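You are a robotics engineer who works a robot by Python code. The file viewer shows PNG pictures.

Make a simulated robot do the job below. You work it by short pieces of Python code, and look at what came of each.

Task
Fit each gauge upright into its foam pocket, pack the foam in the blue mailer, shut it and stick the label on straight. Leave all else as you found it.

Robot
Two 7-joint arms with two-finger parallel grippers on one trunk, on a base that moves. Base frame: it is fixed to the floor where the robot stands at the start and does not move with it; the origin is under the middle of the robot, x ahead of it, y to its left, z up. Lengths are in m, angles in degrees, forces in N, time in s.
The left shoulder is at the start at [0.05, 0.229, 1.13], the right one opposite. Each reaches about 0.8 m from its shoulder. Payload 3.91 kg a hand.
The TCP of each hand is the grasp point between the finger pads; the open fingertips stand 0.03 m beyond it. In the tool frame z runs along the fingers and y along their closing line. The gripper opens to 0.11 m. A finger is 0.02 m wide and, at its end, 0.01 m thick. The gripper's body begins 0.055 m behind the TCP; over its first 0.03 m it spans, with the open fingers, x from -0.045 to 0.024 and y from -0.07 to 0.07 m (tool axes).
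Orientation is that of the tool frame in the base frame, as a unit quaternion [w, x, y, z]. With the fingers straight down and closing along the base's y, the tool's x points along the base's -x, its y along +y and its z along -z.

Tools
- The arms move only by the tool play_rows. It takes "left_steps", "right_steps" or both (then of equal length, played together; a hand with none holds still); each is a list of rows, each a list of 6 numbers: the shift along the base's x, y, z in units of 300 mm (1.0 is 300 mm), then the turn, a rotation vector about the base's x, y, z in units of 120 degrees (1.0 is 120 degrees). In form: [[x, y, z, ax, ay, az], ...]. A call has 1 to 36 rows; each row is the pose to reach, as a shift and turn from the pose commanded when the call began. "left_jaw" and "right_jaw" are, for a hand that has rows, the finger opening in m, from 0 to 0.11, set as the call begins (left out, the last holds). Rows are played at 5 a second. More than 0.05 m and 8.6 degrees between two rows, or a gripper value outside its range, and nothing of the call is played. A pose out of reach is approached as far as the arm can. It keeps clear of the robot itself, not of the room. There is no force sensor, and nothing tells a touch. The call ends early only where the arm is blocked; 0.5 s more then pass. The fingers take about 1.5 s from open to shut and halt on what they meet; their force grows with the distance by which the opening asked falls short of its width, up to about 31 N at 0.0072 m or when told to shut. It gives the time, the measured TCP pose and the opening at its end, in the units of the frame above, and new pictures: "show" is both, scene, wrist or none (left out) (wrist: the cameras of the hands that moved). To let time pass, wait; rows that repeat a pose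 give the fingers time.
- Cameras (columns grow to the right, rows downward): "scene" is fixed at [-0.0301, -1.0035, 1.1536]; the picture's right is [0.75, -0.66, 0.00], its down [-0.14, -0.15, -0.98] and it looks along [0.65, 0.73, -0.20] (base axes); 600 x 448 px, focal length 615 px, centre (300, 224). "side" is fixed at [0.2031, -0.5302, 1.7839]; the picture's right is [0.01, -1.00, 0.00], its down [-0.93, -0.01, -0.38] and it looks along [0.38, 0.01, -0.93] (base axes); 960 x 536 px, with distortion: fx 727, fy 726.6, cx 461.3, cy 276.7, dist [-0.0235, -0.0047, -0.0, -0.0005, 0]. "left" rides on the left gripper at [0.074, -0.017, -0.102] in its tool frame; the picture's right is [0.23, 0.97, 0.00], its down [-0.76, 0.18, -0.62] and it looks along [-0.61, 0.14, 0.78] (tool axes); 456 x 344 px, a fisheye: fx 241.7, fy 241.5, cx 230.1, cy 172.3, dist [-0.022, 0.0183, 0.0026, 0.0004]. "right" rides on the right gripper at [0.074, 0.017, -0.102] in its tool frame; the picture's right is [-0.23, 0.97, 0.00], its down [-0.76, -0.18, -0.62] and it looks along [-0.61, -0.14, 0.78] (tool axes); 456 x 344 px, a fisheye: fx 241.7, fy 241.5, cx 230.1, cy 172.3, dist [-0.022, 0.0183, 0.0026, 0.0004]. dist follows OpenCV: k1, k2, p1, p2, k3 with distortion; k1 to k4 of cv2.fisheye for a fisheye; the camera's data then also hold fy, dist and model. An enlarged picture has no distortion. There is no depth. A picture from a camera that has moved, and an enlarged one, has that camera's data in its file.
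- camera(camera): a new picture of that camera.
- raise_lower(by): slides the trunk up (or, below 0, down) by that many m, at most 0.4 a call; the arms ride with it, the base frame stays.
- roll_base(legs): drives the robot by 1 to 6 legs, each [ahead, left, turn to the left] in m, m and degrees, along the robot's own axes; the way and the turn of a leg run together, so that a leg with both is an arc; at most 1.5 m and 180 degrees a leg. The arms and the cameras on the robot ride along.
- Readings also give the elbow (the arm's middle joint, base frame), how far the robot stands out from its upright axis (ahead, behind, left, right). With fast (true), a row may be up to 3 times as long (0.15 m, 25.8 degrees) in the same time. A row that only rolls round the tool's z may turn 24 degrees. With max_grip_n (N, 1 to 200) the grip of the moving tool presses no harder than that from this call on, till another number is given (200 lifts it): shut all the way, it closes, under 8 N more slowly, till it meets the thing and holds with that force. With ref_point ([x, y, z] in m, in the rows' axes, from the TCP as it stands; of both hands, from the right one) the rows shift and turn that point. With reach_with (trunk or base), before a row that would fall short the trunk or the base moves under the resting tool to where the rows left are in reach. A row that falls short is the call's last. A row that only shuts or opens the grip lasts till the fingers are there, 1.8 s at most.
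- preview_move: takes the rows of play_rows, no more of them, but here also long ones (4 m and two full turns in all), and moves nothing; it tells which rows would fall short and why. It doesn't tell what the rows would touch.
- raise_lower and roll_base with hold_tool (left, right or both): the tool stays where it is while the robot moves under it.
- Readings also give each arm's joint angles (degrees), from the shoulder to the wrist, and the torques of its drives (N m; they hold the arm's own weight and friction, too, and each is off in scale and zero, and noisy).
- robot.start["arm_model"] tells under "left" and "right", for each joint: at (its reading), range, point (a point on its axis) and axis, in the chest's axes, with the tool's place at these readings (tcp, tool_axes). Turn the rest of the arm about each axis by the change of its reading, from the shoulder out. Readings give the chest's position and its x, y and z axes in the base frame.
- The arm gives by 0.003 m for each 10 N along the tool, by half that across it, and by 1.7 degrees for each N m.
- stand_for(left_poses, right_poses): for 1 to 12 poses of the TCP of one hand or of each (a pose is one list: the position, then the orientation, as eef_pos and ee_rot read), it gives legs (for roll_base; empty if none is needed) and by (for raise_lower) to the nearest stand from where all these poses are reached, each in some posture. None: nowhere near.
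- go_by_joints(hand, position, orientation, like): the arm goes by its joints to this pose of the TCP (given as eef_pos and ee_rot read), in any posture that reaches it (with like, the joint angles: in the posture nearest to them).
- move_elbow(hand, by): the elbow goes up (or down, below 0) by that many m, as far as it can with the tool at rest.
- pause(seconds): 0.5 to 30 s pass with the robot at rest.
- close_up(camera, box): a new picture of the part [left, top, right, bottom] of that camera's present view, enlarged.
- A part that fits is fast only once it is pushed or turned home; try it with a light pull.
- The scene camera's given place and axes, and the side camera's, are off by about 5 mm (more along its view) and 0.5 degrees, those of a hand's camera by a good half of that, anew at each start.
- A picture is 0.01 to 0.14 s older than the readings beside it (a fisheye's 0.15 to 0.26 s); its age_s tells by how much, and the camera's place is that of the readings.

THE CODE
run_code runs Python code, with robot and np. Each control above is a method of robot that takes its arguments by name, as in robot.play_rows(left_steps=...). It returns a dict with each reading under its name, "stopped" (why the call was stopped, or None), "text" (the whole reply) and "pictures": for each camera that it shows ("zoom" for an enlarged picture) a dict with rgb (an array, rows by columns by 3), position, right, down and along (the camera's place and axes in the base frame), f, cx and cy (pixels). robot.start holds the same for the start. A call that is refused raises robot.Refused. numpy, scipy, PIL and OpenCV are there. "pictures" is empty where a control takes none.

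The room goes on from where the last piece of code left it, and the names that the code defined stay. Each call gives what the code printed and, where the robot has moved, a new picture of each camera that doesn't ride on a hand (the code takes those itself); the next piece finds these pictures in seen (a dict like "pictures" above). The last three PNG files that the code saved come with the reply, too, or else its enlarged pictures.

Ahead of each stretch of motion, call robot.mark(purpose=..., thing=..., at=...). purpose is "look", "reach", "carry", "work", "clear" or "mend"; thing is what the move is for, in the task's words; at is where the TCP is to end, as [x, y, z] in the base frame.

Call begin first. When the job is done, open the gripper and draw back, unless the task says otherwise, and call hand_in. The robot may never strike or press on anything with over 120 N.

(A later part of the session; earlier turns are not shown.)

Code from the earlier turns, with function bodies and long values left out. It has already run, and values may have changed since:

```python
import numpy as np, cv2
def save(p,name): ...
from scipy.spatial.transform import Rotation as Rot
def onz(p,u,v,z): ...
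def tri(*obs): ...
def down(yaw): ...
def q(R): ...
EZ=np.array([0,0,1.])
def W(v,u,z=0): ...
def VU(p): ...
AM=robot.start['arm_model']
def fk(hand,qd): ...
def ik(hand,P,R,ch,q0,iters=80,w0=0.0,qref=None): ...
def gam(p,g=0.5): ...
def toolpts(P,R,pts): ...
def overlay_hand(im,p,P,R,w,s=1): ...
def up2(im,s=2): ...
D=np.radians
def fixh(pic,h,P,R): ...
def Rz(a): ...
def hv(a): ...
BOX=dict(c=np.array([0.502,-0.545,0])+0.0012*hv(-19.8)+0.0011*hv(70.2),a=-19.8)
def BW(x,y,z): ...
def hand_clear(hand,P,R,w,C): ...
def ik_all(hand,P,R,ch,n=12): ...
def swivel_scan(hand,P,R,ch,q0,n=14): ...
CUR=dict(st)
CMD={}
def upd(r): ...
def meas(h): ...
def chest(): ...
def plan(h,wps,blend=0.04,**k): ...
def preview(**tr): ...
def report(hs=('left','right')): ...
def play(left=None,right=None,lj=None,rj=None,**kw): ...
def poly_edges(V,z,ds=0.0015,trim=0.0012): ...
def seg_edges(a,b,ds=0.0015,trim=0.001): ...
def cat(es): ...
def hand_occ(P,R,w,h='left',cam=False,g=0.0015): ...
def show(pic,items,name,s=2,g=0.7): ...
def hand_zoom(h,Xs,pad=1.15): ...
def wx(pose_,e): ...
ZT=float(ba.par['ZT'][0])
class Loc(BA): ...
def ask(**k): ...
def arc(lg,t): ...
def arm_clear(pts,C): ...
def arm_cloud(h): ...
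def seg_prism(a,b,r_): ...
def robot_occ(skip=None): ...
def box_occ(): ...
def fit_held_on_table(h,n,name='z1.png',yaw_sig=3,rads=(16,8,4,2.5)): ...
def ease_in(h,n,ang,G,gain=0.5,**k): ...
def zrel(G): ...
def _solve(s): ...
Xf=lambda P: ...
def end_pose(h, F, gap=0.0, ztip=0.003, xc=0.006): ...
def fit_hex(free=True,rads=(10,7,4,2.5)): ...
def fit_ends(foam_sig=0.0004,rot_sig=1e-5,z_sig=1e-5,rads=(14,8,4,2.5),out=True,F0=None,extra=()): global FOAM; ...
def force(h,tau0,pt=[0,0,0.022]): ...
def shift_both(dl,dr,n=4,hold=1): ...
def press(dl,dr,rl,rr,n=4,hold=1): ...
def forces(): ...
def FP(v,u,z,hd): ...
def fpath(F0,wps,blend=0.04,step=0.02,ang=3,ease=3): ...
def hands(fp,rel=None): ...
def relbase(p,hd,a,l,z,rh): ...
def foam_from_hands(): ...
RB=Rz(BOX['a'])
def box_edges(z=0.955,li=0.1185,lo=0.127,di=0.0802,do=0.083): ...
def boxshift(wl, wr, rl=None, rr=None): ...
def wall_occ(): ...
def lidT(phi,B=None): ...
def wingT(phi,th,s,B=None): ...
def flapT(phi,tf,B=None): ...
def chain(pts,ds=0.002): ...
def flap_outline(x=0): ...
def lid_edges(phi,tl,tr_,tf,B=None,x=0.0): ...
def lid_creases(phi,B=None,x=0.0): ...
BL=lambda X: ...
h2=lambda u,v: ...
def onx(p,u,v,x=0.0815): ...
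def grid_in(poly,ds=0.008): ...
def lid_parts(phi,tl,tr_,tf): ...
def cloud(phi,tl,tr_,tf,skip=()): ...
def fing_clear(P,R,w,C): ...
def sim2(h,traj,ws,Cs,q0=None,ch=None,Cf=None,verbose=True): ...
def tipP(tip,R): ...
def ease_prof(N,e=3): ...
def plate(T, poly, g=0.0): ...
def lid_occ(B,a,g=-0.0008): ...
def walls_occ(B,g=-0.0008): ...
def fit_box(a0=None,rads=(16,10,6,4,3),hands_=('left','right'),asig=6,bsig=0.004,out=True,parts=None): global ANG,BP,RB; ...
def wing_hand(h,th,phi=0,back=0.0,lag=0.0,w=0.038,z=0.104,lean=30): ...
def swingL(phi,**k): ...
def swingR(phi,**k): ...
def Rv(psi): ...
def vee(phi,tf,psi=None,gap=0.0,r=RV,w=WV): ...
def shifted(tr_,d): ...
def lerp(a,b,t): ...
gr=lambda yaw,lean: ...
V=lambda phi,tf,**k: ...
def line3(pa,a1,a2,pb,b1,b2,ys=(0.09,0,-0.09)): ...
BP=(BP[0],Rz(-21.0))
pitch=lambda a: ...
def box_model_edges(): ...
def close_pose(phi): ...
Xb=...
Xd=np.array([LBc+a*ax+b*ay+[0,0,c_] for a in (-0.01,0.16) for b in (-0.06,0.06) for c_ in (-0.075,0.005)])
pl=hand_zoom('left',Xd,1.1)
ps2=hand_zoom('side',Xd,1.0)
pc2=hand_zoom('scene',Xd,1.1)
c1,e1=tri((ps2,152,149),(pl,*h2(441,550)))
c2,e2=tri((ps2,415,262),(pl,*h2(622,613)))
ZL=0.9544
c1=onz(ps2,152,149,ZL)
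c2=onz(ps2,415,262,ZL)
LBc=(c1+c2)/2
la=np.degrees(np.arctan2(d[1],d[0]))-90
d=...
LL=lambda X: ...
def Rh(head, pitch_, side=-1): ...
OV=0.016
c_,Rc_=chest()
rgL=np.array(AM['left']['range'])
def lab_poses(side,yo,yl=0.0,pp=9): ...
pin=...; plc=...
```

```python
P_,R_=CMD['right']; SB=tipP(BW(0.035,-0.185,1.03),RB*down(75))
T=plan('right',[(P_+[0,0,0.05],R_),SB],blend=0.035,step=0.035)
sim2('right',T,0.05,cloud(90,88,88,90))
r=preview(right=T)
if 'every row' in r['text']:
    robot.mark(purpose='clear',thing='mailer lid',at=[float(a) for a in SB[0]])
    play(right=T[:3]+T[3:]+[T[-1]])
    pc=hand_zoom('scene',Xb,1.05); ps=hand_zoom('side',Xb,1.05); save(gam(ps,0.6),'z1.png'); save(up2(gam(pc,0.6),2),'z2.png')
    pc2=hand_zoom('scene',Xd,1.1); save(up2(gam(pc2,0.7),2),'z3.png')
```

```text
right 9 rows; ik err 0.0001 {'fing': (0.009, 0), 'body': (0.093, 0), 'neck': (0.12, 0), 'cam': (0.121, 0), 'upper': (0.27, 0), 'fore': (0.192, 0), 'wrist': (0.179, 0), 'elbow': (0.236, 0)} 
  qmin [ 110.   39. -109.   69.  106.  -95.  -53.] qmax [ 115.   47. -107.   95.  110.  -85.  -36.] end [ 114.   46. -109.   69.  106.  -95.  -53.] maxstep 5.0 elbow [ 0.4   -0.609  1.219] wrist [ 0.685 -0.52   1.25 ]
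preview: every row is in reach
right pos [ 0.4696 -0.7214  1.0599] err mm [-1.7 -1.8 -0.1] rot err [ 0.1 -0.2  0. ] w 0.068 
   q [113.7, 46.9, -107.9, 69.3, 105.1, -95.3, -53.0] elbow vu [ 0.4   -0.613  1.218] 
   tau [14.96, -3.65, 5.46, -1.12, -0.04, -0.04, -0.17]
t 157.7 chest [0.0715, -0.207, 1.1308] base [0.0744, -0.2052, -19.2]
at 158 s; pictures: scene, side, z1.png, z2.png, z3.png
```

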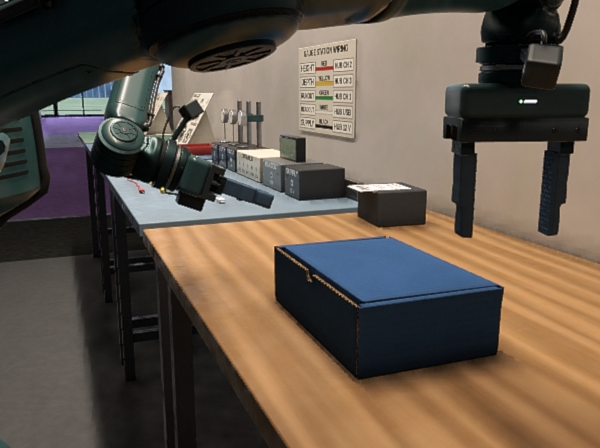

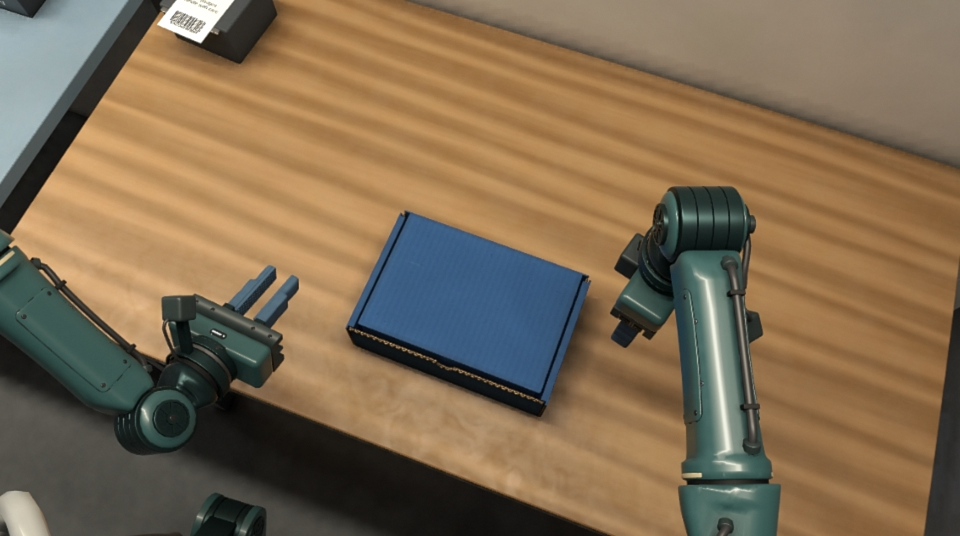

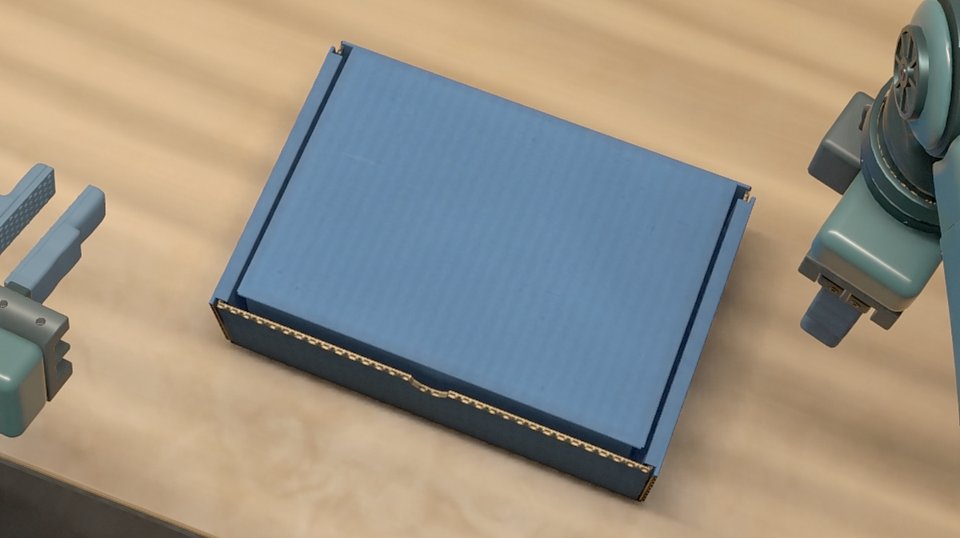

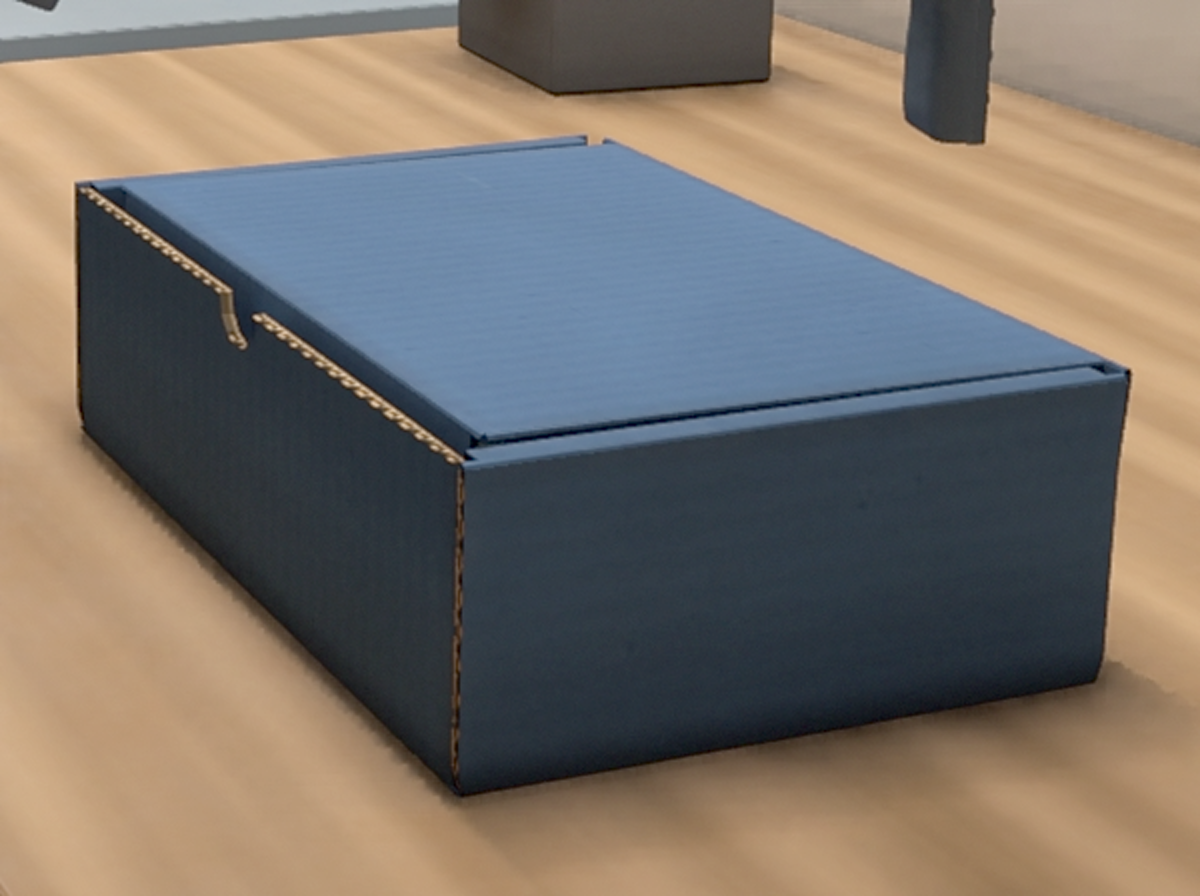

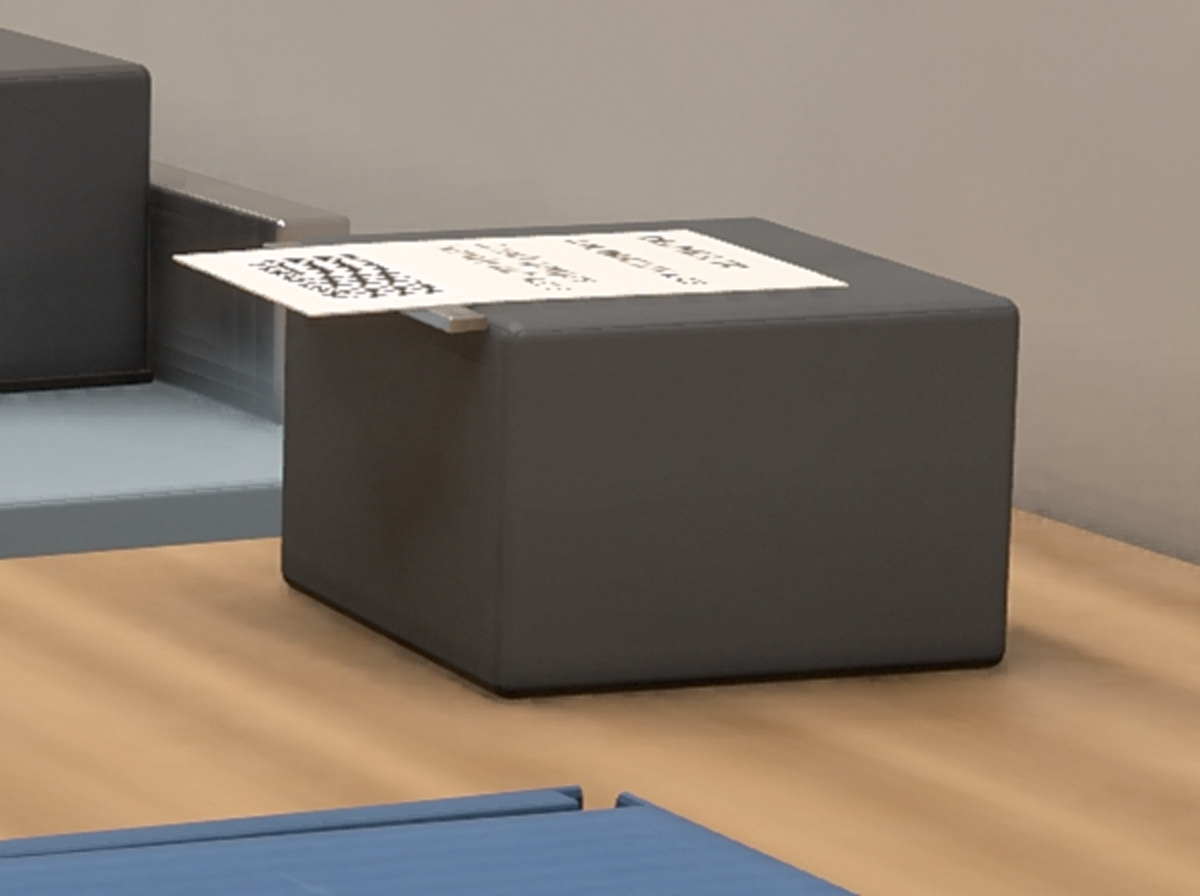

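```python
for n,a_,b_ in (('FL',(173,257),(152,149)),('FR',(312,317),(415,262)),('barR',(449,321),(515,207))):
    X,e=tri((pc2,*h2(*a_)),(ps2,*b_)); print(n,X,LL(X).round(1),e)
for n,a_ in (('BR',(848,285)),('BL',(688,231))): print(n,LL(onz(pc2,*h2(*a_),0.9553)).round(1))
YO=-12; pin,plc=lab_poses(-1,YO)
pre=(pin[0]-hv(la+YO)*0.06+[0,0,0.022],Rh(la+YO,3))
qp,e,pts=ik('left',*pre,chest(),np.array([85,45,-115,70,-100,-31,-59]),200); print(qp.round(0),e,VU(pts[3]))
for qq,pts in swivel_scan('left',*pre,chest(),qp)[::2]: print(qq.round(0),VU(pts[3]).round(3))
def jpath(h,q1,n=13,w=0.02):
    q0=np.array(CUR[h+'_joint angles']); c_,Rc_=chest(); C=cloud(90,88,88,90)
    for t in np.linspace(0,1,n):
        qq=q0+(q1-q0)*t; p_,Rm,pts,_=fk(h,qq); P_=c_+Rc_@p_; R_=Rot.from_matrix(Rc_@Rm); pts=pts@Rc_.T+c_
        low=min(toolpts(P_,R_,[[x,y,z] for x in (-0.045,0.024) for y in (-0.05,0.05) for z in (-0.055,-0.115)]+[[0,0,0.03],[0.11,-0.017,-0.125]])[:,2].min(),pts[5][2]-0.06)
        print(round(t,2),VU(P_).round(3),'dir',VU(R_.apply([0,0,1])).round(2),'low',round(low,3),'box',round(min(hand_clear(h,P_,R_,w,C).values()),3))
jpath('left',qp)
```

```text
FL [ 0.9225 -0.0796  0.9546] [-0.3 37.8  0.2] [0.0001, 0.0001]
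FR [ 0.8906 -0.148   0.9539] [  0.3 -37.6  -0.5] [0.0001, 0.0001]
barR [ 0.9069 -0.1693  0.9541] [ 24.1 -49.9  -0.3] [0.0004, 0.0004]
BR [113.  -38.7   0.9]
BL [113.   36.6   0.9]
[  88.   56. -116.   68. -100.  -25.  -72.] 3.989299847370301e-05 [0.3715 0.3062 1.1156]
[  58.   56.  -66.   68. -162.  -11.  -34.] [0.347 0.307 1.038]
[  64.   57.  -75.   68. -142.  -12.  -49.] [0.35  0.31  1.054]
[  72.   58.  -89.   68. -123.  -16.  -62.] [0.356 0.312 1.075]
[  82.   57. -107.   68. -107.  -21.  -70.] [0.365 0.31  1.101]
[  94.   54. -127.   68.  -94.  -28.  -73.] [0.379 0.301 1.131]
[ 102.   48. -145.   68.  -82.  -36.  -72.] [0.396 0.284 1.16 ]
0.0 [ 0.566 -0.126  1.013] dir [ 0.93 -0.08 -0.37] low 0.99 box 0.064
0.08 [ 0.589 -0.124  0.99 ] dir [ 0.87 -0.08 -0.5 ] low 0.972 box 0.058
0.17 [ 0.611 -0.121  0.969] dir [ 0.79 -0.1  -0.6 ] low 0.951 box 0.056
0.25 [ 0.632 -0.116  0.953] dir [ 0.72 -0.14 -0.68] low 0.932 box 0.057
0.33 [ 0.654 -0.11   0.94 ] dir [ 0.66 -0.21 -0.72] low 0.918 box 0.061
0.42 [ 0.678 -0.099  0.932] dir [ 0.62 -0.29 -0.73] low 0.91 box 0.076
0.5 [ 0.704 -0.082  0.929] dir [ 0.6  -0.37 -0.71] low 0.908 box 0.092
0.58 [ 0.732 -0.057  0.929] dir [ 0.62 -0.45 -0.65] low 0.91 box 0.117
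0.67 [ 0.76  -0.023  0.934] dir [ 0.66 -0.49 -0.56] low 0.909 box 0.154
0.75 [0.786 0.023 0.941] dir [ 0.73 -0.51 -0.45] low 0.906 box 0.206
0.83 [0.808 0.08  0.95 ] dir [ 0.81 -0.48 -0.33] low 0.907 box 0.265
0.92 [0.821 0.147 0.962] dir [ 0.89 -0.41 -0.19] low 0.914 box 0.31
1.0 [0.822 0.223 0.976] dir [ 0.95 -0.31 -0.05] low 0.926 box 0.36
at 158 s; pictures: none, as the robot has not moved
```

```python
ZL=0.9543; LBc[2]=ZL
pin,plc=lab_poses(-1,YO)
pre=(pin[0]-hv(la+YO)*0.065+[0,0,0.055],Rh(la+YO,4))
qp,e,pts=ik('left',*pre,chest(),np.array([98,54,-125,68,-90,-28,-73]),200); print(qp.round(0),e,VU(pts[3]))
jpath('left',qp,9)
if qp[5]<-15:
    robot.mark(purpose='reach',thing='label',at=[float(a) for a in pre[0]])
    try:
        r=upd(robot.go_by_joints(hand='left',position=[float(a) for a in pre[0]],orientation=q(pre[1]),like=[float(a) for a in qp])); CMD['left']=pre; print(r['stopped']); report(['left'])
    except robot.Refused as ex: print('refused',ex)
```

```text
[ 100.   56. -129.   72.  -94.  -24.  -72.] 6.942378802033498e-05 [0.3668 0.3094 1.1512]
0.0 [ 0.566 -0.126  1.013] dir [ 0.93 -0.08 -0.37] low 0.99 box 0.064
0.12 [ 0.6   -0.113  0.98 ] dir [ 0.83 -0.06 -0.55] low 0.963 box 0.066
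0.25 [ 0.631 -0.099  0.954] dir [ 0.72 -0.1  -0.68] low 0.934 box 0.068
0.38 [ 0.663 -0.083  0.938] dir [ 0.64 -0.19 -0.75] low 0.916 box 0.085
0.5 [ 0.699 -0.059  0.934] dir [ 0.6  -0.32 -0.74] low 0.912 box 0.117
0.62 [ 0.738 -0.02   0.941] dir [ 0.63 -0.42 -0.65] low 0.921 box 0.156
0.75 [0.778 0.038 0.957] dir [ 0.73 -0.47 -0.49] low 0.926 box 0.22
0.88 [0.807 0.121 0.981] dir [ 0.85 -0.44 -0.3 ] low 0.937 box 0.3
1.0 [0.818 0.224 1.009] dir [ 0.95 -0.3  -0.07] low 0.963 box 0.367
None
left pos [ 0.8455 -0.0621  1.0098] err mm [0.  0.9 0.5] rot err [-0.2   0.36  0.12] w 0.0196 
   q [97.3, 57.7, -123.1, 72.6, -97.5, -21.2, -71.3] elbow vu [0.365 0.314 1.141] 
   tau [13.34, -0.56, 6.78, -1.48, 0.32, -0.97, 0.01]
t 162.9 chest [0.0723, -0.2062, 1.1298] base [0.0744, -0.2052, -19.2]
at 163 s; pictures: scene, side
```

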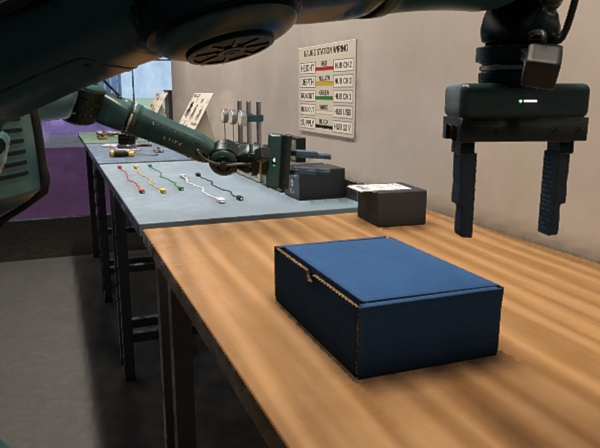

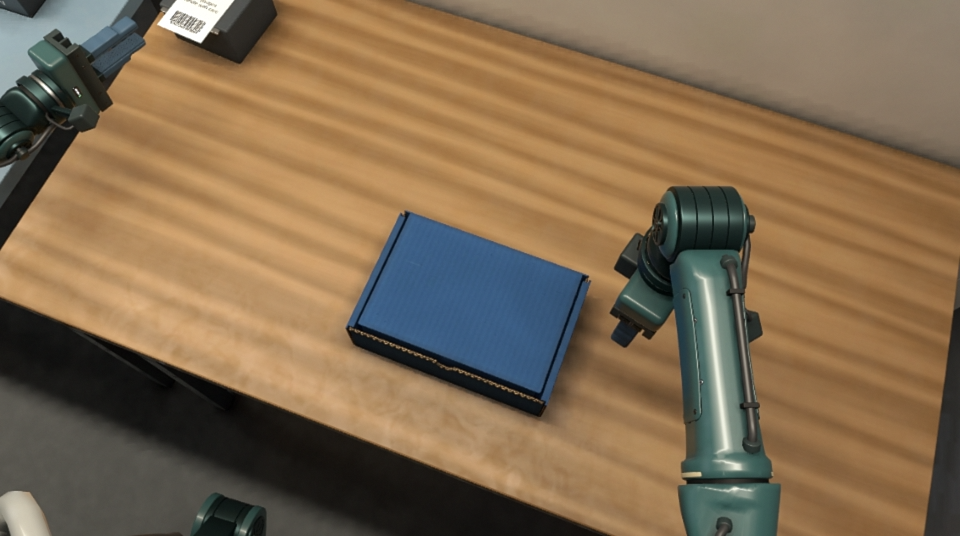

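```python
LW,LLn=0.0755,0.113
LAB=(LBc.copy(),Rz(la))
def lab_edges(): return poly_edges([(0,-LW/2),(LLn,-LW/2),(LLn,LW/2),(0,LW/2)],0,0.002,0.002)
Xl=wx(LAB,lab_edges())[0]
pl=hand_zoom('left',Xl,1.35); show(pl,[(Xl[::2],hand_occ(*meas('left'),0.02),(255,0,0))],'z1.png',2,g=0.9)
p0=fixh(robot.camera(camera='left')['pictures']['left'],'left',*meas('left')); save(up2(gam(p0,0.8),2),'z2.png')
p3=hand_zoom('scene',np.array([LBc+[0,0,0.09],LBc-0.36*hv(la+YO)+[0,0,0.1],LBc-0.36*hv(la+YO)-[0,0,0.08],LBc+0.12*hv(la)-[0,0,0.08]]),1.05); save(up2(gam(p3,0.7),2),'z3.png')
```

```text
at 163 s; pictures: z1.png, z2.png, z3.png
```

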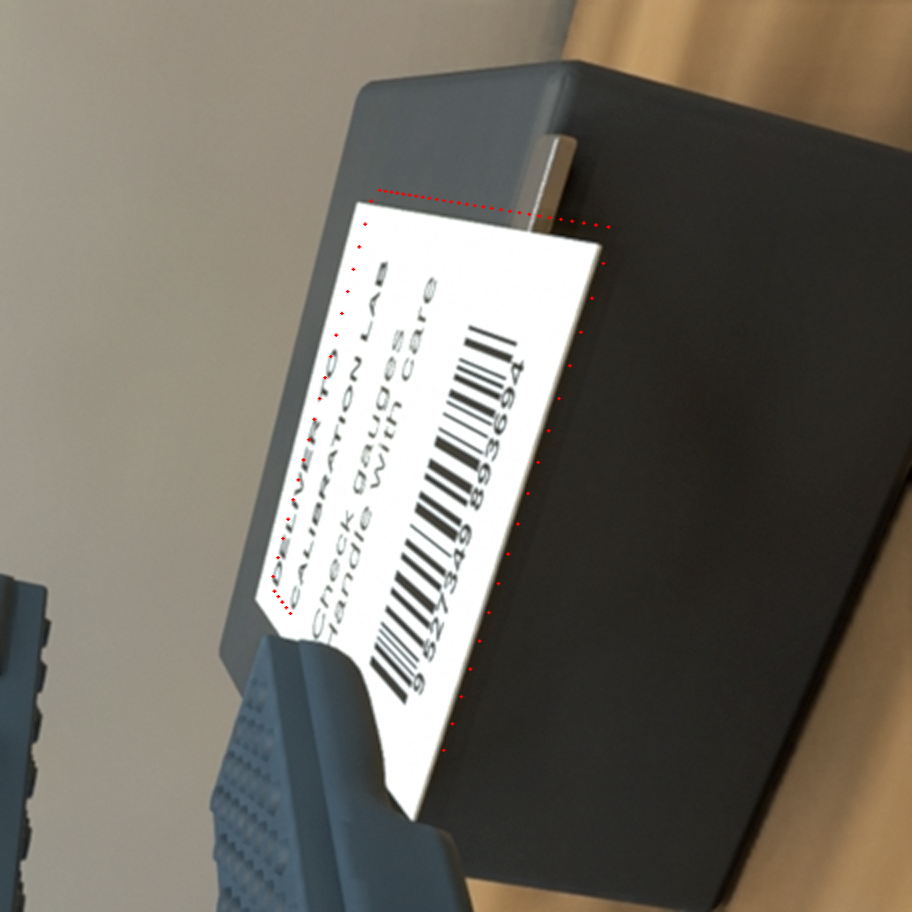

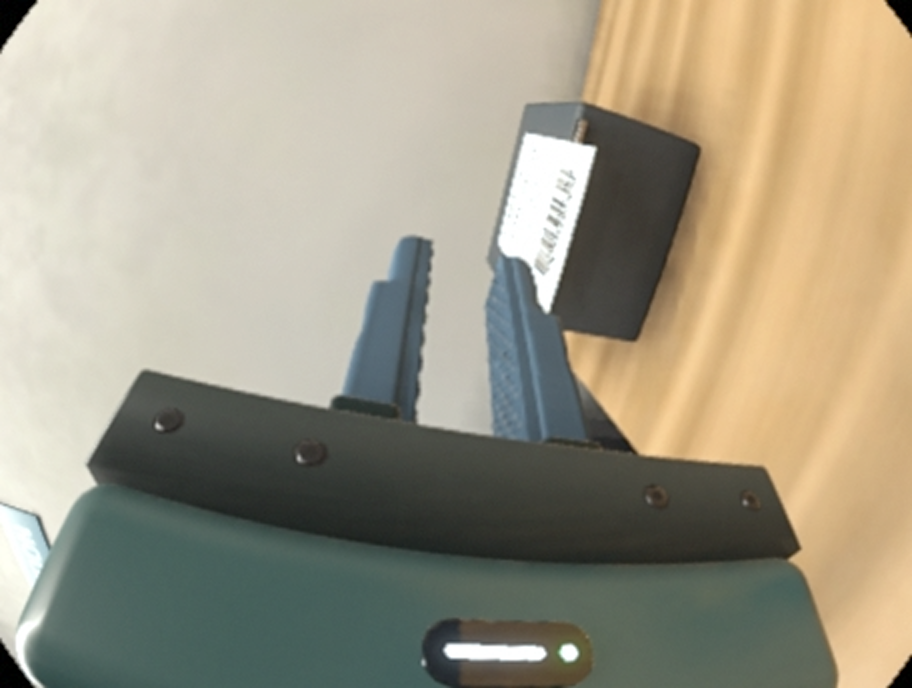

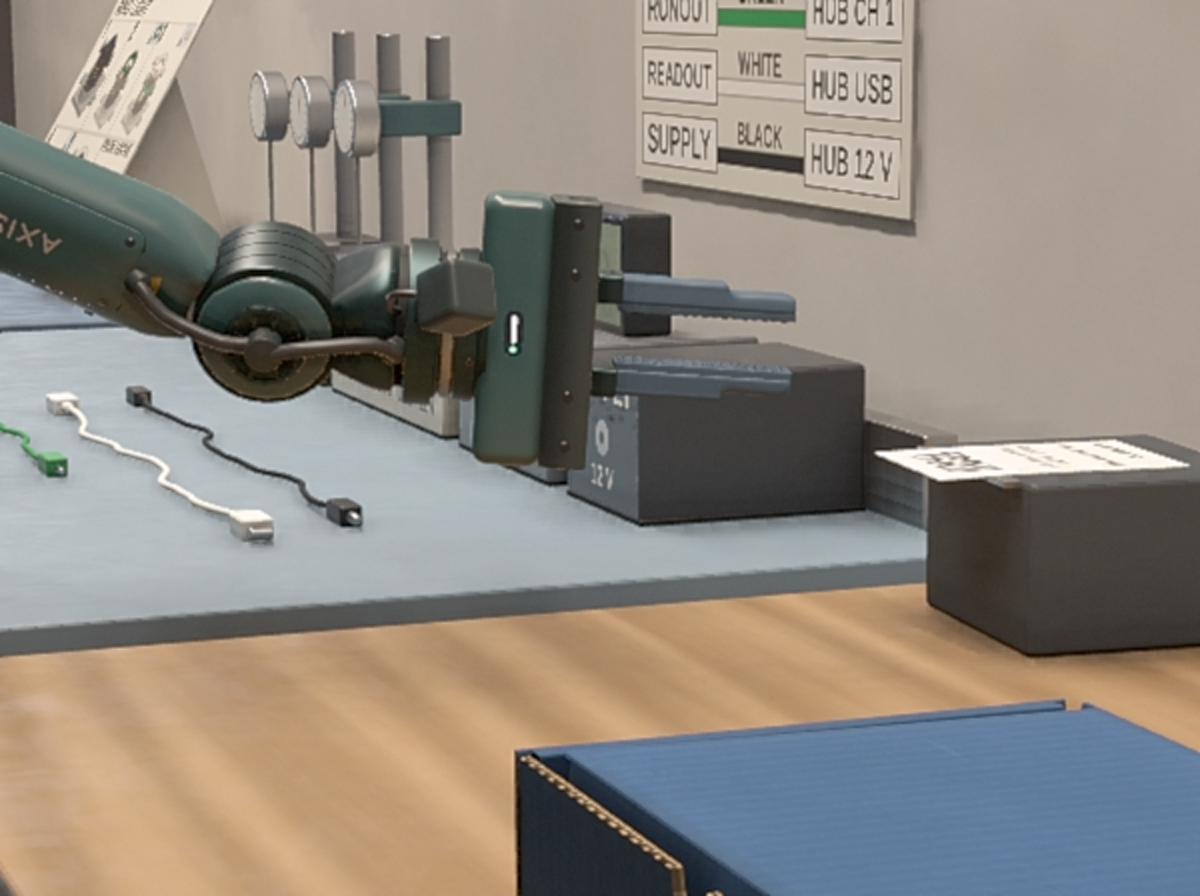

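```python
OV=0.015; LBc[2]=0.9546; pin,plc=lab_poses(-1,YO); dirp=hv(la+YO)
T=plan('left',[(pin[0]-dirp*0.042,pin[1]),pin],blend=0.018,step=0.018); T+=[T[-1]]
print([ (LL(p_+R_.apply([0,0,0.03]))).round(0)[[0,2]].tolist() for p_,R_ in T])
sim2('left',T,0.02,cloud(90,88,88,90)); r=preview(left=T)
if 'every row' in r['text']:
    robot.mark(purpose='reach',thing='label',at=[float(a) for a in pin[0]])
    play(left=T)
    Xn=np.array([LBc+a*hv(la)+b*hv(la+90)+[0,0,c_] for a in (-0.02,0.05) for b in (-0.04,0.04) for c_ in (-0.02,0.02)])
    pl=hand_zoom('left',Xn,1.1); show(pl,[(Xl[::2],hand_occ(*meas('left'),0.02),(255,0,0))],'z1.png',2,g=0.9)
    ps2=hand_zoom('side',Xn,1.2); im=gam(ps2,0.8); overlay_hand(im,ps2,*meas('left'),0.02); save(im,'z2.png')
    pc2=hand_zoom('scene',Xn,1.3); im=up2(gam(pc2,0.7),2); overlay_hand(im,pc2,*meas('left'),0.02,2); save(im,'z3.png')
```

```text
[[-46.0, 48.0], [-42.0, 38.0], [-36.0, 24.0], [-29.0, 10.0], [-17.0, 1.0], [-1.0, 0.0], [10.0, 0.0], [15.0, 0.0], [15.0, 0.0]]
left 9 rows; ik err 0.0001 {'fing': (0.425, 8), 'body': (0.415, 7), 'neck': (0.411, 8), 'cam': (0.341, 8), 'upper': (0.428, 8), 'fore': (0.427, 8), 'wrist': (0.405, 8), 'elbow': (0.429, 7)} 
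  qmin [  84.   39. -123.   45.  -98.  -34.  -73.] qmax [  96.   57. -122.   72.  -95.  -22.  -62.] end [  84.   39. -123.   45.  -98.  -34.  -62.] maxstep 6.0 elbow [0.431 0.246 1.093] wrist [0.698 0.263 0.955]
preview: every row is in reach
left pos [ 0.8936 -0.1044  0.9543] err mm [-2.6 -2.3 -0.3] rot err [ 0.07  0.22 -0.04] w 0.0196 
   q [83.8, 39.5, -123.5, 45.6, -98.1, -33.7, -61.8] elbow vu [0.43  0.242 1.095] 
   tau [15.95, 1.03, 5.45, -3.2, 0.62, -0.77, -0.06]
t 164.7 chest [0.0713, -0.2073, 1.1331] base [0.0744, -0.2052, -19.2]
at 165 s; pictures: scene, side, z1.png, z2.png, z3.png
```

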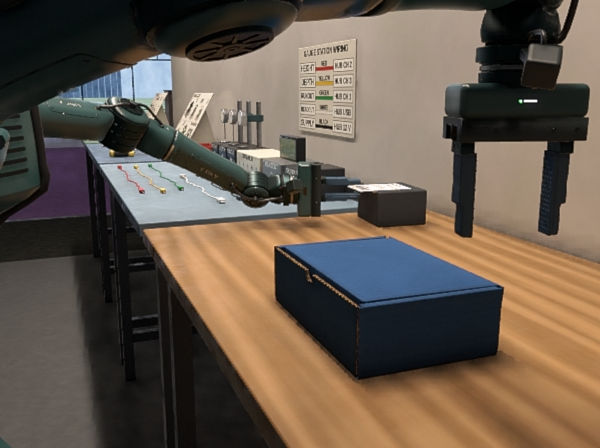

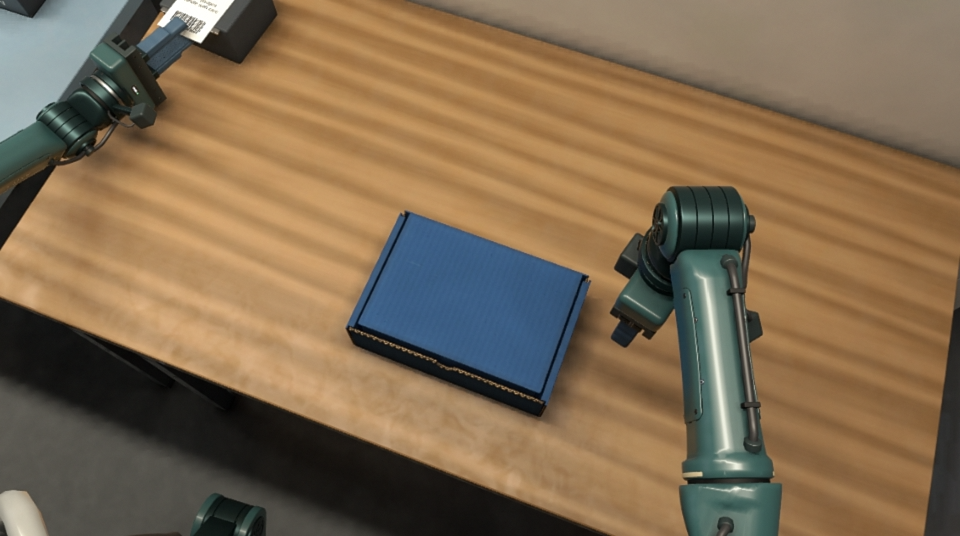

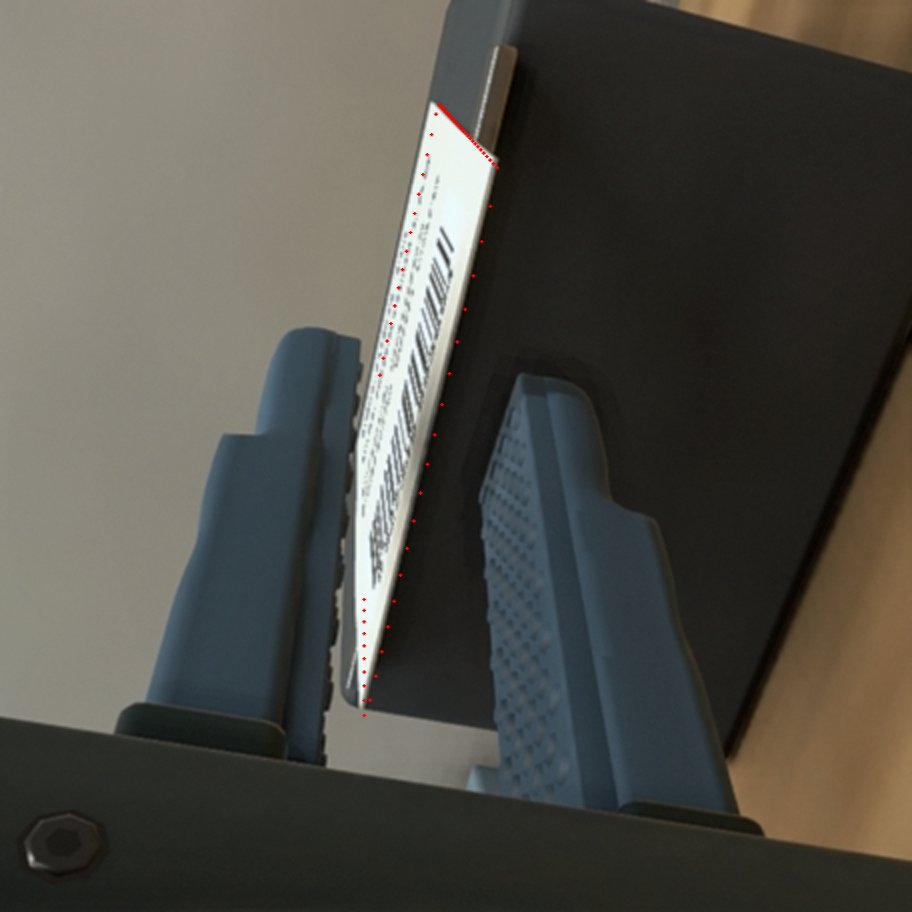

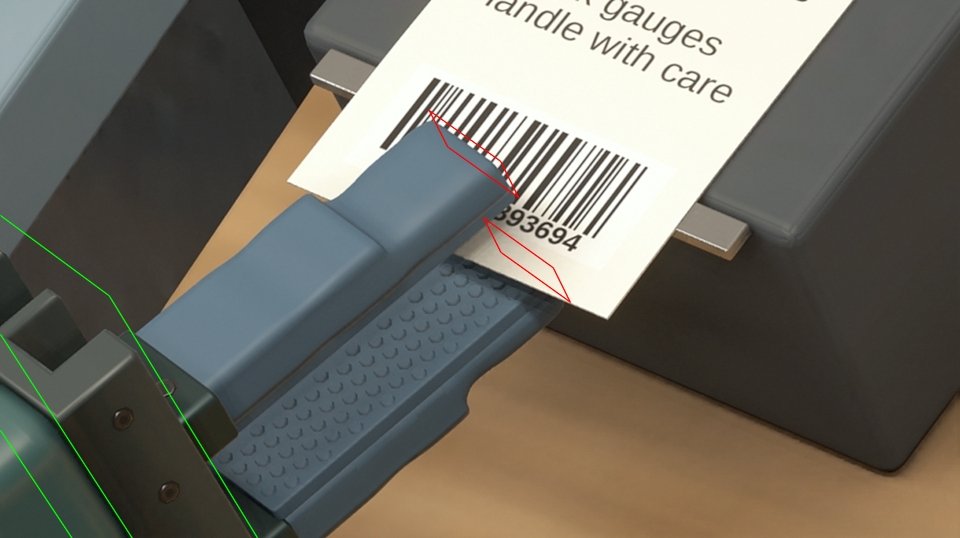

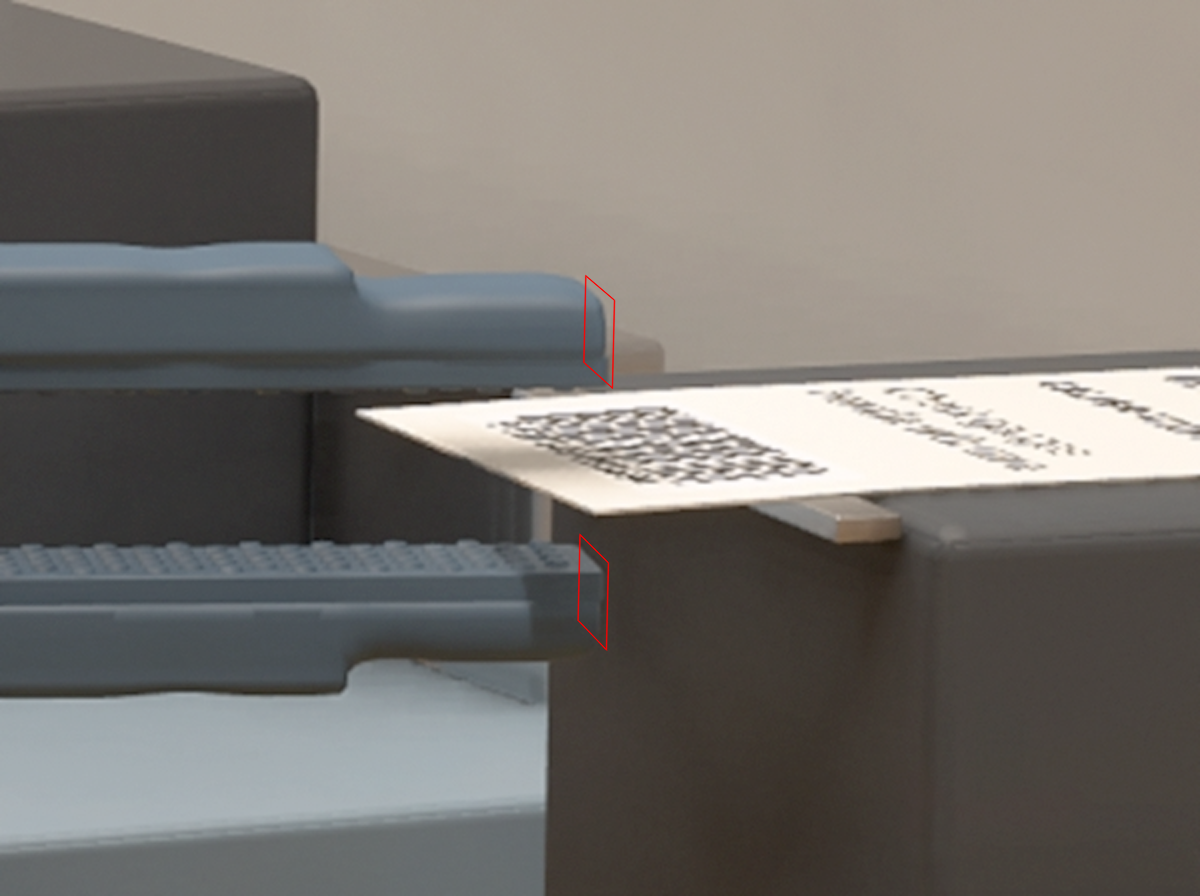

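```python
P_,R_=CMD['left']; P1=P_+dirp*0.0012+[0,0,0.0006]
robot.mark(purpose='reach',thing='label',at=[float(a) for a in P1])
play(left=[(P1,R_)]*3,lj=0.0,max_grip_n=25)
if CUR['left_width']>0.002: play(left=[(P1,R_)])
T=[(P1+[0,0,z]-hv(la)*z*0.15,R_) for z in (0.002,0.005,0.009,0.013,0.015,0.015)]
robot.mark(purpose='carry',thing='label',at=[float(a) for a in T[-1][0]])
play(left=T)
Xd2=np.array([LBc+a*hv(la)+b*hv(la+90)+[0,0,c_] for a in (-0.03,0.15) for b in (-0.06,0.06) for c_ in (-0.075,0.03)])
pc2=hand_zoom('scene',Xd2,1.05); show(pc2,[(Xl[::3],[],(255,0,0))],'z1.png',2,g=0.7)
pl=hand_zoom('left',Xn,1.6); save(up2(gam(pl,0.9),2),'z2.png')
ps2=hand_zoom('side',Xd2,1.0); show(ps2,[(Xl[::3],[],(255,0,0))],'z3.png',1,g=0.8)
```

```text
left pos [ 0.8961 -0.1051  0.9553] err mm [-1.1 -2.3  0.1] rot err [-0.04  0.07 -0.11] w 0.0002 
   q [83.8, 39.0, -123.7, 44.8, -98.5, -33.7, -60.9] elbow vu [0.432 0.243 1.095] 
   tau [15.92, 1.78, 5.1, -2.4, 0.52, -0.78, 0.05]
t 165.5 chest [0.0713, -0.2073, 1.1331] base [0.0744, -0.2052, -19.2]
left pos [ 0.8935 -0.1027  0.9686] err mm [-1.6 -0.8 -1.6] rot err [ 0.04  0.11 -0.15] w 0.0001 
   q [85.9, 40.8, -123.2, 48.1, -98.4, -32.0, -62.1] elbow vu [0.428 0.248 1.106] 
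   tau [15.97, 1.66, 5.69, -2.75, 0.54, -0.8, -0.05]
t 166.8 chest [0.0712, -0.2073, 1.1331] base [0.0744, -0.2052, -19.2]
at 167 s; pictures: scene, side, z1.png, z2.png, z3.png
```

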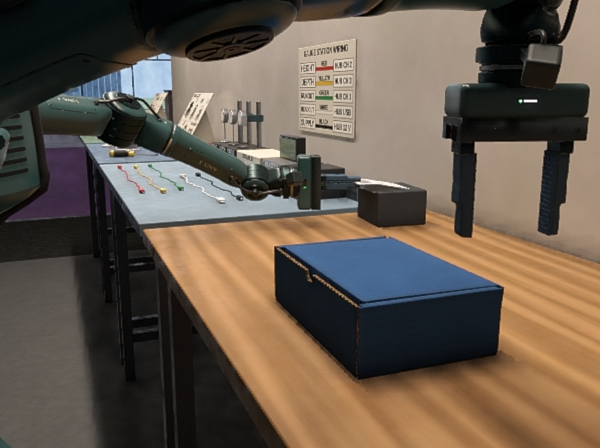

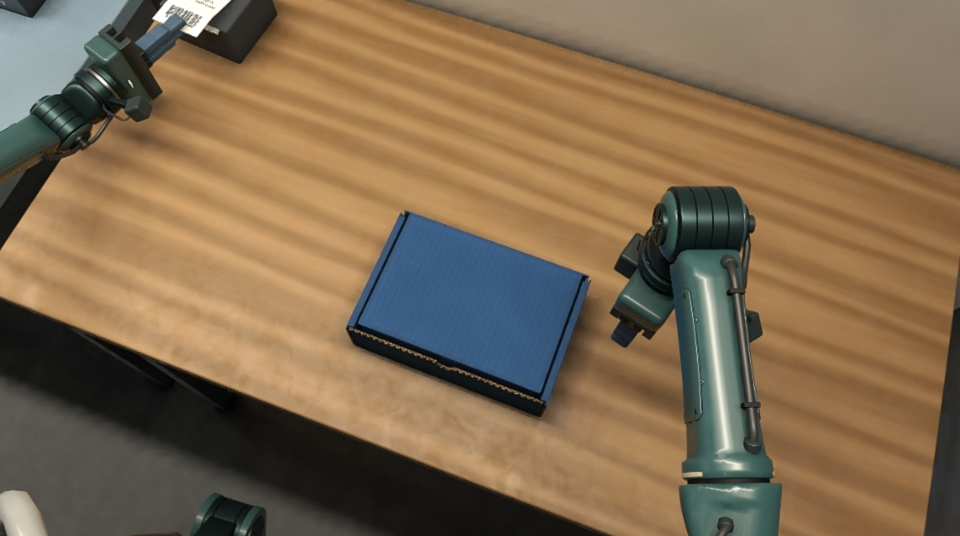

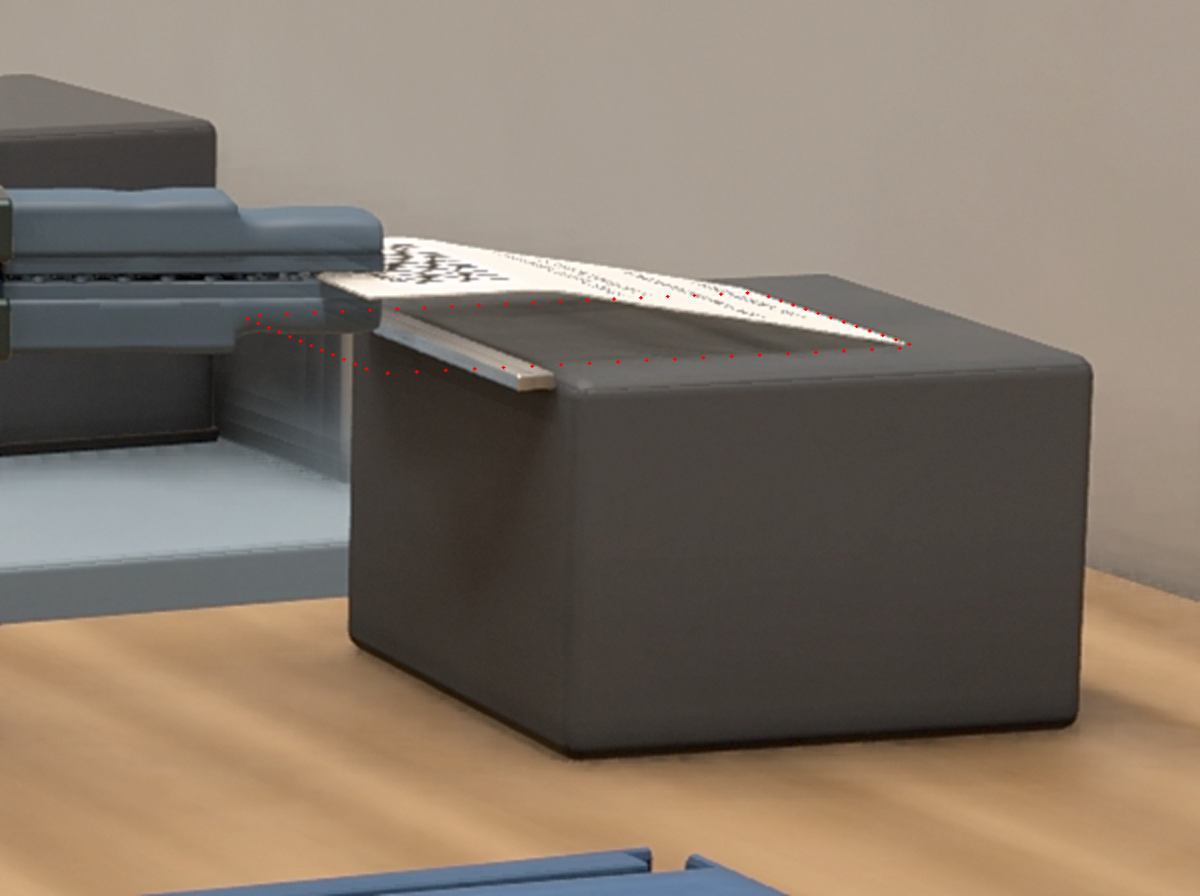

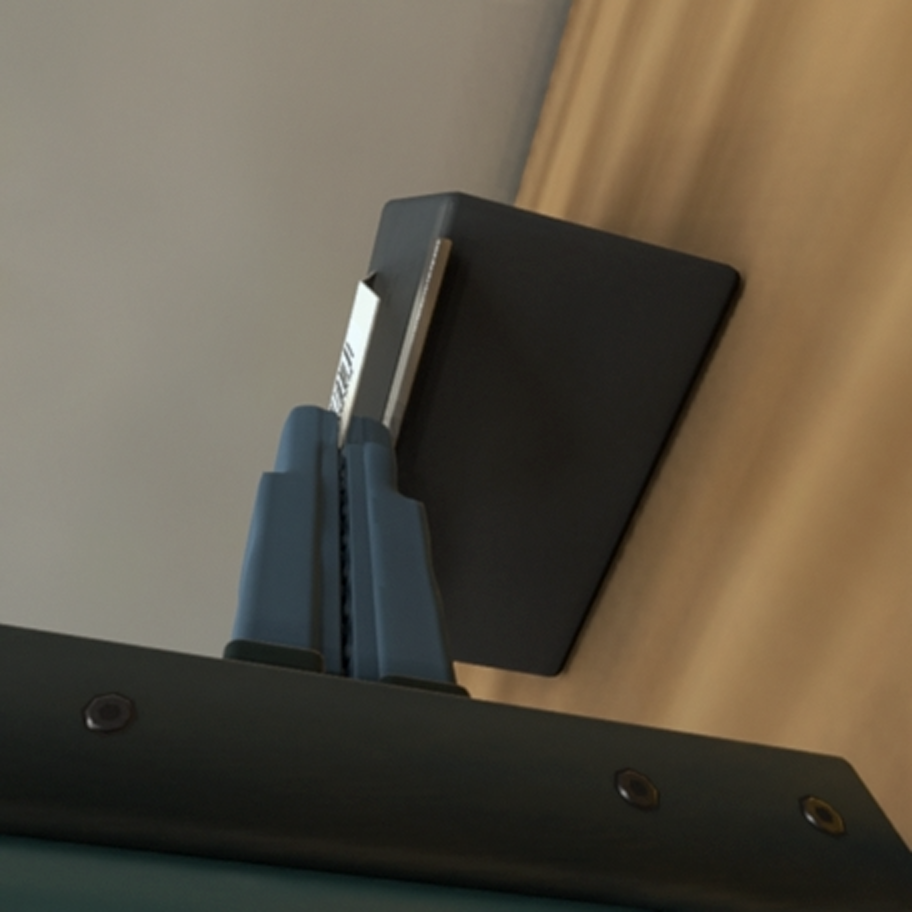

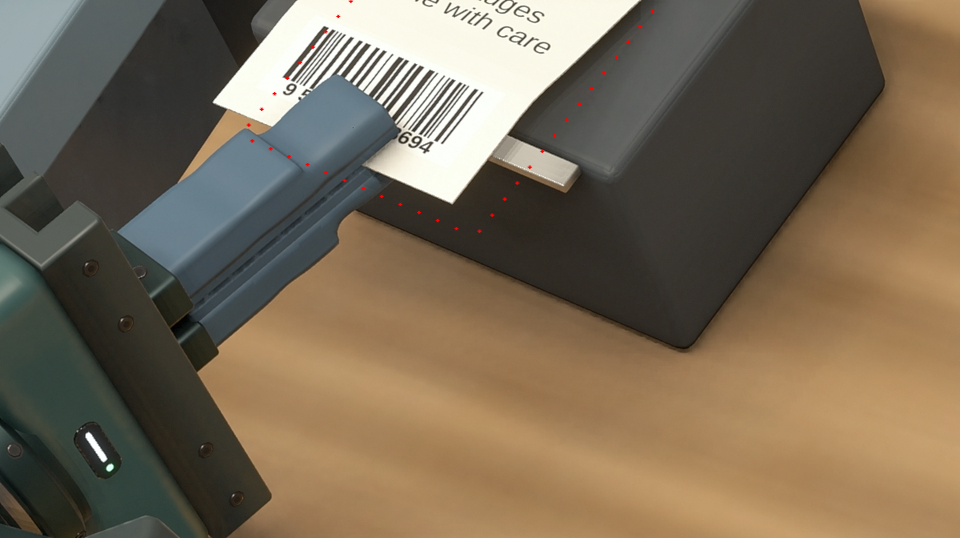

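```python
def box_from_side():
    global BP,RB
    L=Loc(); B0=BP; L.add('B',np.zeros(3),[0.003,0.003,0.02]); hx,hy=0.083,0.127
    be=cat([seg_edges((-hx,s*hy,0.9545),(hx,s*hy,0.9545),0.002,0.008) for s in (1,-1)]+[seg_edges((hx,-0.11,0.956),(hx,0.11,0.956),0.002,0.004)]+[seg_edges((-0.0725,-0.11,0.9566),(-0.0725,0.11,0.9566),0.002,0.004)])
    Bf=lambda P:(B0[0]+np.r_[P['B'][:2],0],Rot.from_rotvec([0,0,P['B'][2]])*B0[1]); Xf=lambda P: wx(Bf(P),be)
    pic=hand_zoom('side',Xf(L.P())[0],1.15); ro=robot_occ()
    for rad in (8,5,3,2.5): L.edges('side','side',pic,Xf,rad,ro,1.5,400); L.solve()
    P=L.P(); BP=Bf(P); RB=BP[1]; BOX['c']=BP[0]; BOX['a']=RB.as_euler('xyz',degrees=True)[2]
    print(L.rms(),'box moved',(B0[1].inv().apply(BP[0]-B0[0])*1000).round(1),'heading',round(BOX['a'],2)); return pic,Xf(P)[0]
pic,Xe=box_from_side(); show(pic,[(Xe[::3],[],(255,0,0))],'z1.png',1,g=0.6)
P_,R_=CMD['left']; tipL=P_+R_.apply([0,0,0.03])
def Rlab(head,pp): return Rot.from_rotvec(hv(head+90)*D(pp))*Rh(head+YO,0)
XT=0.005-LLn/2+0.0145
for zt,pp in ((1.04,-5),(1.035,-10)):
    hov=tipP(BW(XT,0,zt),Rlab(BOX['a'],pp))
    wps=[tipP(tipL-hv(la)*0.04+[0,0,0.05],Rlab(la,pp)),tipP(W(0.70,-0.08,zt+0.004),Rlab(BOX['a'],pp)),hov]
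    T=plan('left',wps,blend=[0.03,0.1],step=0.032); print(zt,pp)
    qq=np.array(CUR['left_joint angles']); Q=[]
    for p_ in T: qq=ik('left',*p_,chest(),qq)[0]; Q.append(qq)
    print(np.array(Q).round(0)[::2]); sim2('left',T,0.0,cloud(90,88,88,90)); preview(left=T)
```

```text
{'side': (278, 0.08)} box moved [-0.   0.1  0. ] heading -20.59
1.04 -5
[[  87.   43. -122.   51.  -97.  -32.  -65.]
 [  90.   53. -117.   68.  -90.  -30.  -81.]
 [  89.   57. -112.   85.  -68.  -29. -110.]
 [  90.   58. -113.   98.  -49.  -36. -131.]
 [  92.   55. -115.  108.  -38.  -46. -144.]
 [  92.   50. -115.  115.  -30.  -58. -152.]
 [  91.   41. -114.  120.  -25.  -70. -158.]
 [  89.   31. -111.  121.  -21.  -80. -162.]
 [  87.   20. -109.  118.  -18.  -88. -165.]
 [  85.    9. -107.  113.  -16.  -94. -167.]
 [  83.   -3. -105.  105.  -14.  -97. -169.]
 [  82.   -8. -105.  101.  -14.  -98. -170.]]
left 23 rows; ik err 0.0002 {'fing': (0.065, 18), 'body': (0.029, 17), 'neck': (0.061, 17), 'cam': (0.079, 15), 'upper': (0.212, 22), 'fore': (0.116, 17), 'wrist': (0.095, 17), 'elbow': (0.196, 22)} 
  qmin [  82.   -8. -122.   51.  -97.  -98. -170.] qmax [  92.   58. -105.  121.  -14.  -28.  -65.] end [  82.   -8. -105.  101.  -14.  -98. -170.] maxstep 15.0 elbow [ 0.486 -0.002  1.085] wrist [ 0.403 -0.284  1.021]
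preview: every row is in reach
1.035 -10
[[  86.   43. -122.   51.  -97.  -33.  -66.]
 [  87.   52. -116.   66.  -90.  -36.  -83.]
 [  85.   56. -110.   83.  -73.  -35. -107.]
 [  85.   57. -110.   96.  -57.  -41. -127.]
 [  85.   54. -110.  106.  -46.  -49. -141.]
 [  85.   49. -110.  113.  -39.  -60. -151.]
 [  84.   42. -109.  118.  -34.  -70. -158.]
 [  82.   32. -108.  118.  -31.  -80. -164.]
 [  80.   21. -106.  116.  -28.  -87. -168.]
 [  79.    9. -106.  110.  -26.  -93. -170.]
 [  79.   -3. -107.  103.  -23.  -97. -170.]
 [  79.   -8. -107.   98.  -21.  -98. -170.]]
left 23 rows; ik err 0.0001 {'fing': (0.053, 18), 'body': (0.016, 17), 'neck': (0.047, 17), 'cam': (0.063, 15), 'upper': (0.206, 22), 'fore': (0.105, 17), 'wrist': (0.085, 17), 'elbow': (0.193, 22)} 
  qmin [  79.   -8. -122.   51.  -97.  -98. -170.] qmax [  87.   57. -105.  118.  -21.  -33.  -66.] end [  79.   -8. -107.   98.  -21.  -98. -170.] maxstep 12.0 elbow [ 0.483 -0.003  1.07 ] wrist [ 0.405 -0.284  0.998]
preview: every row is in reach
at 167 s; pictures: scene, side, z1.png
```

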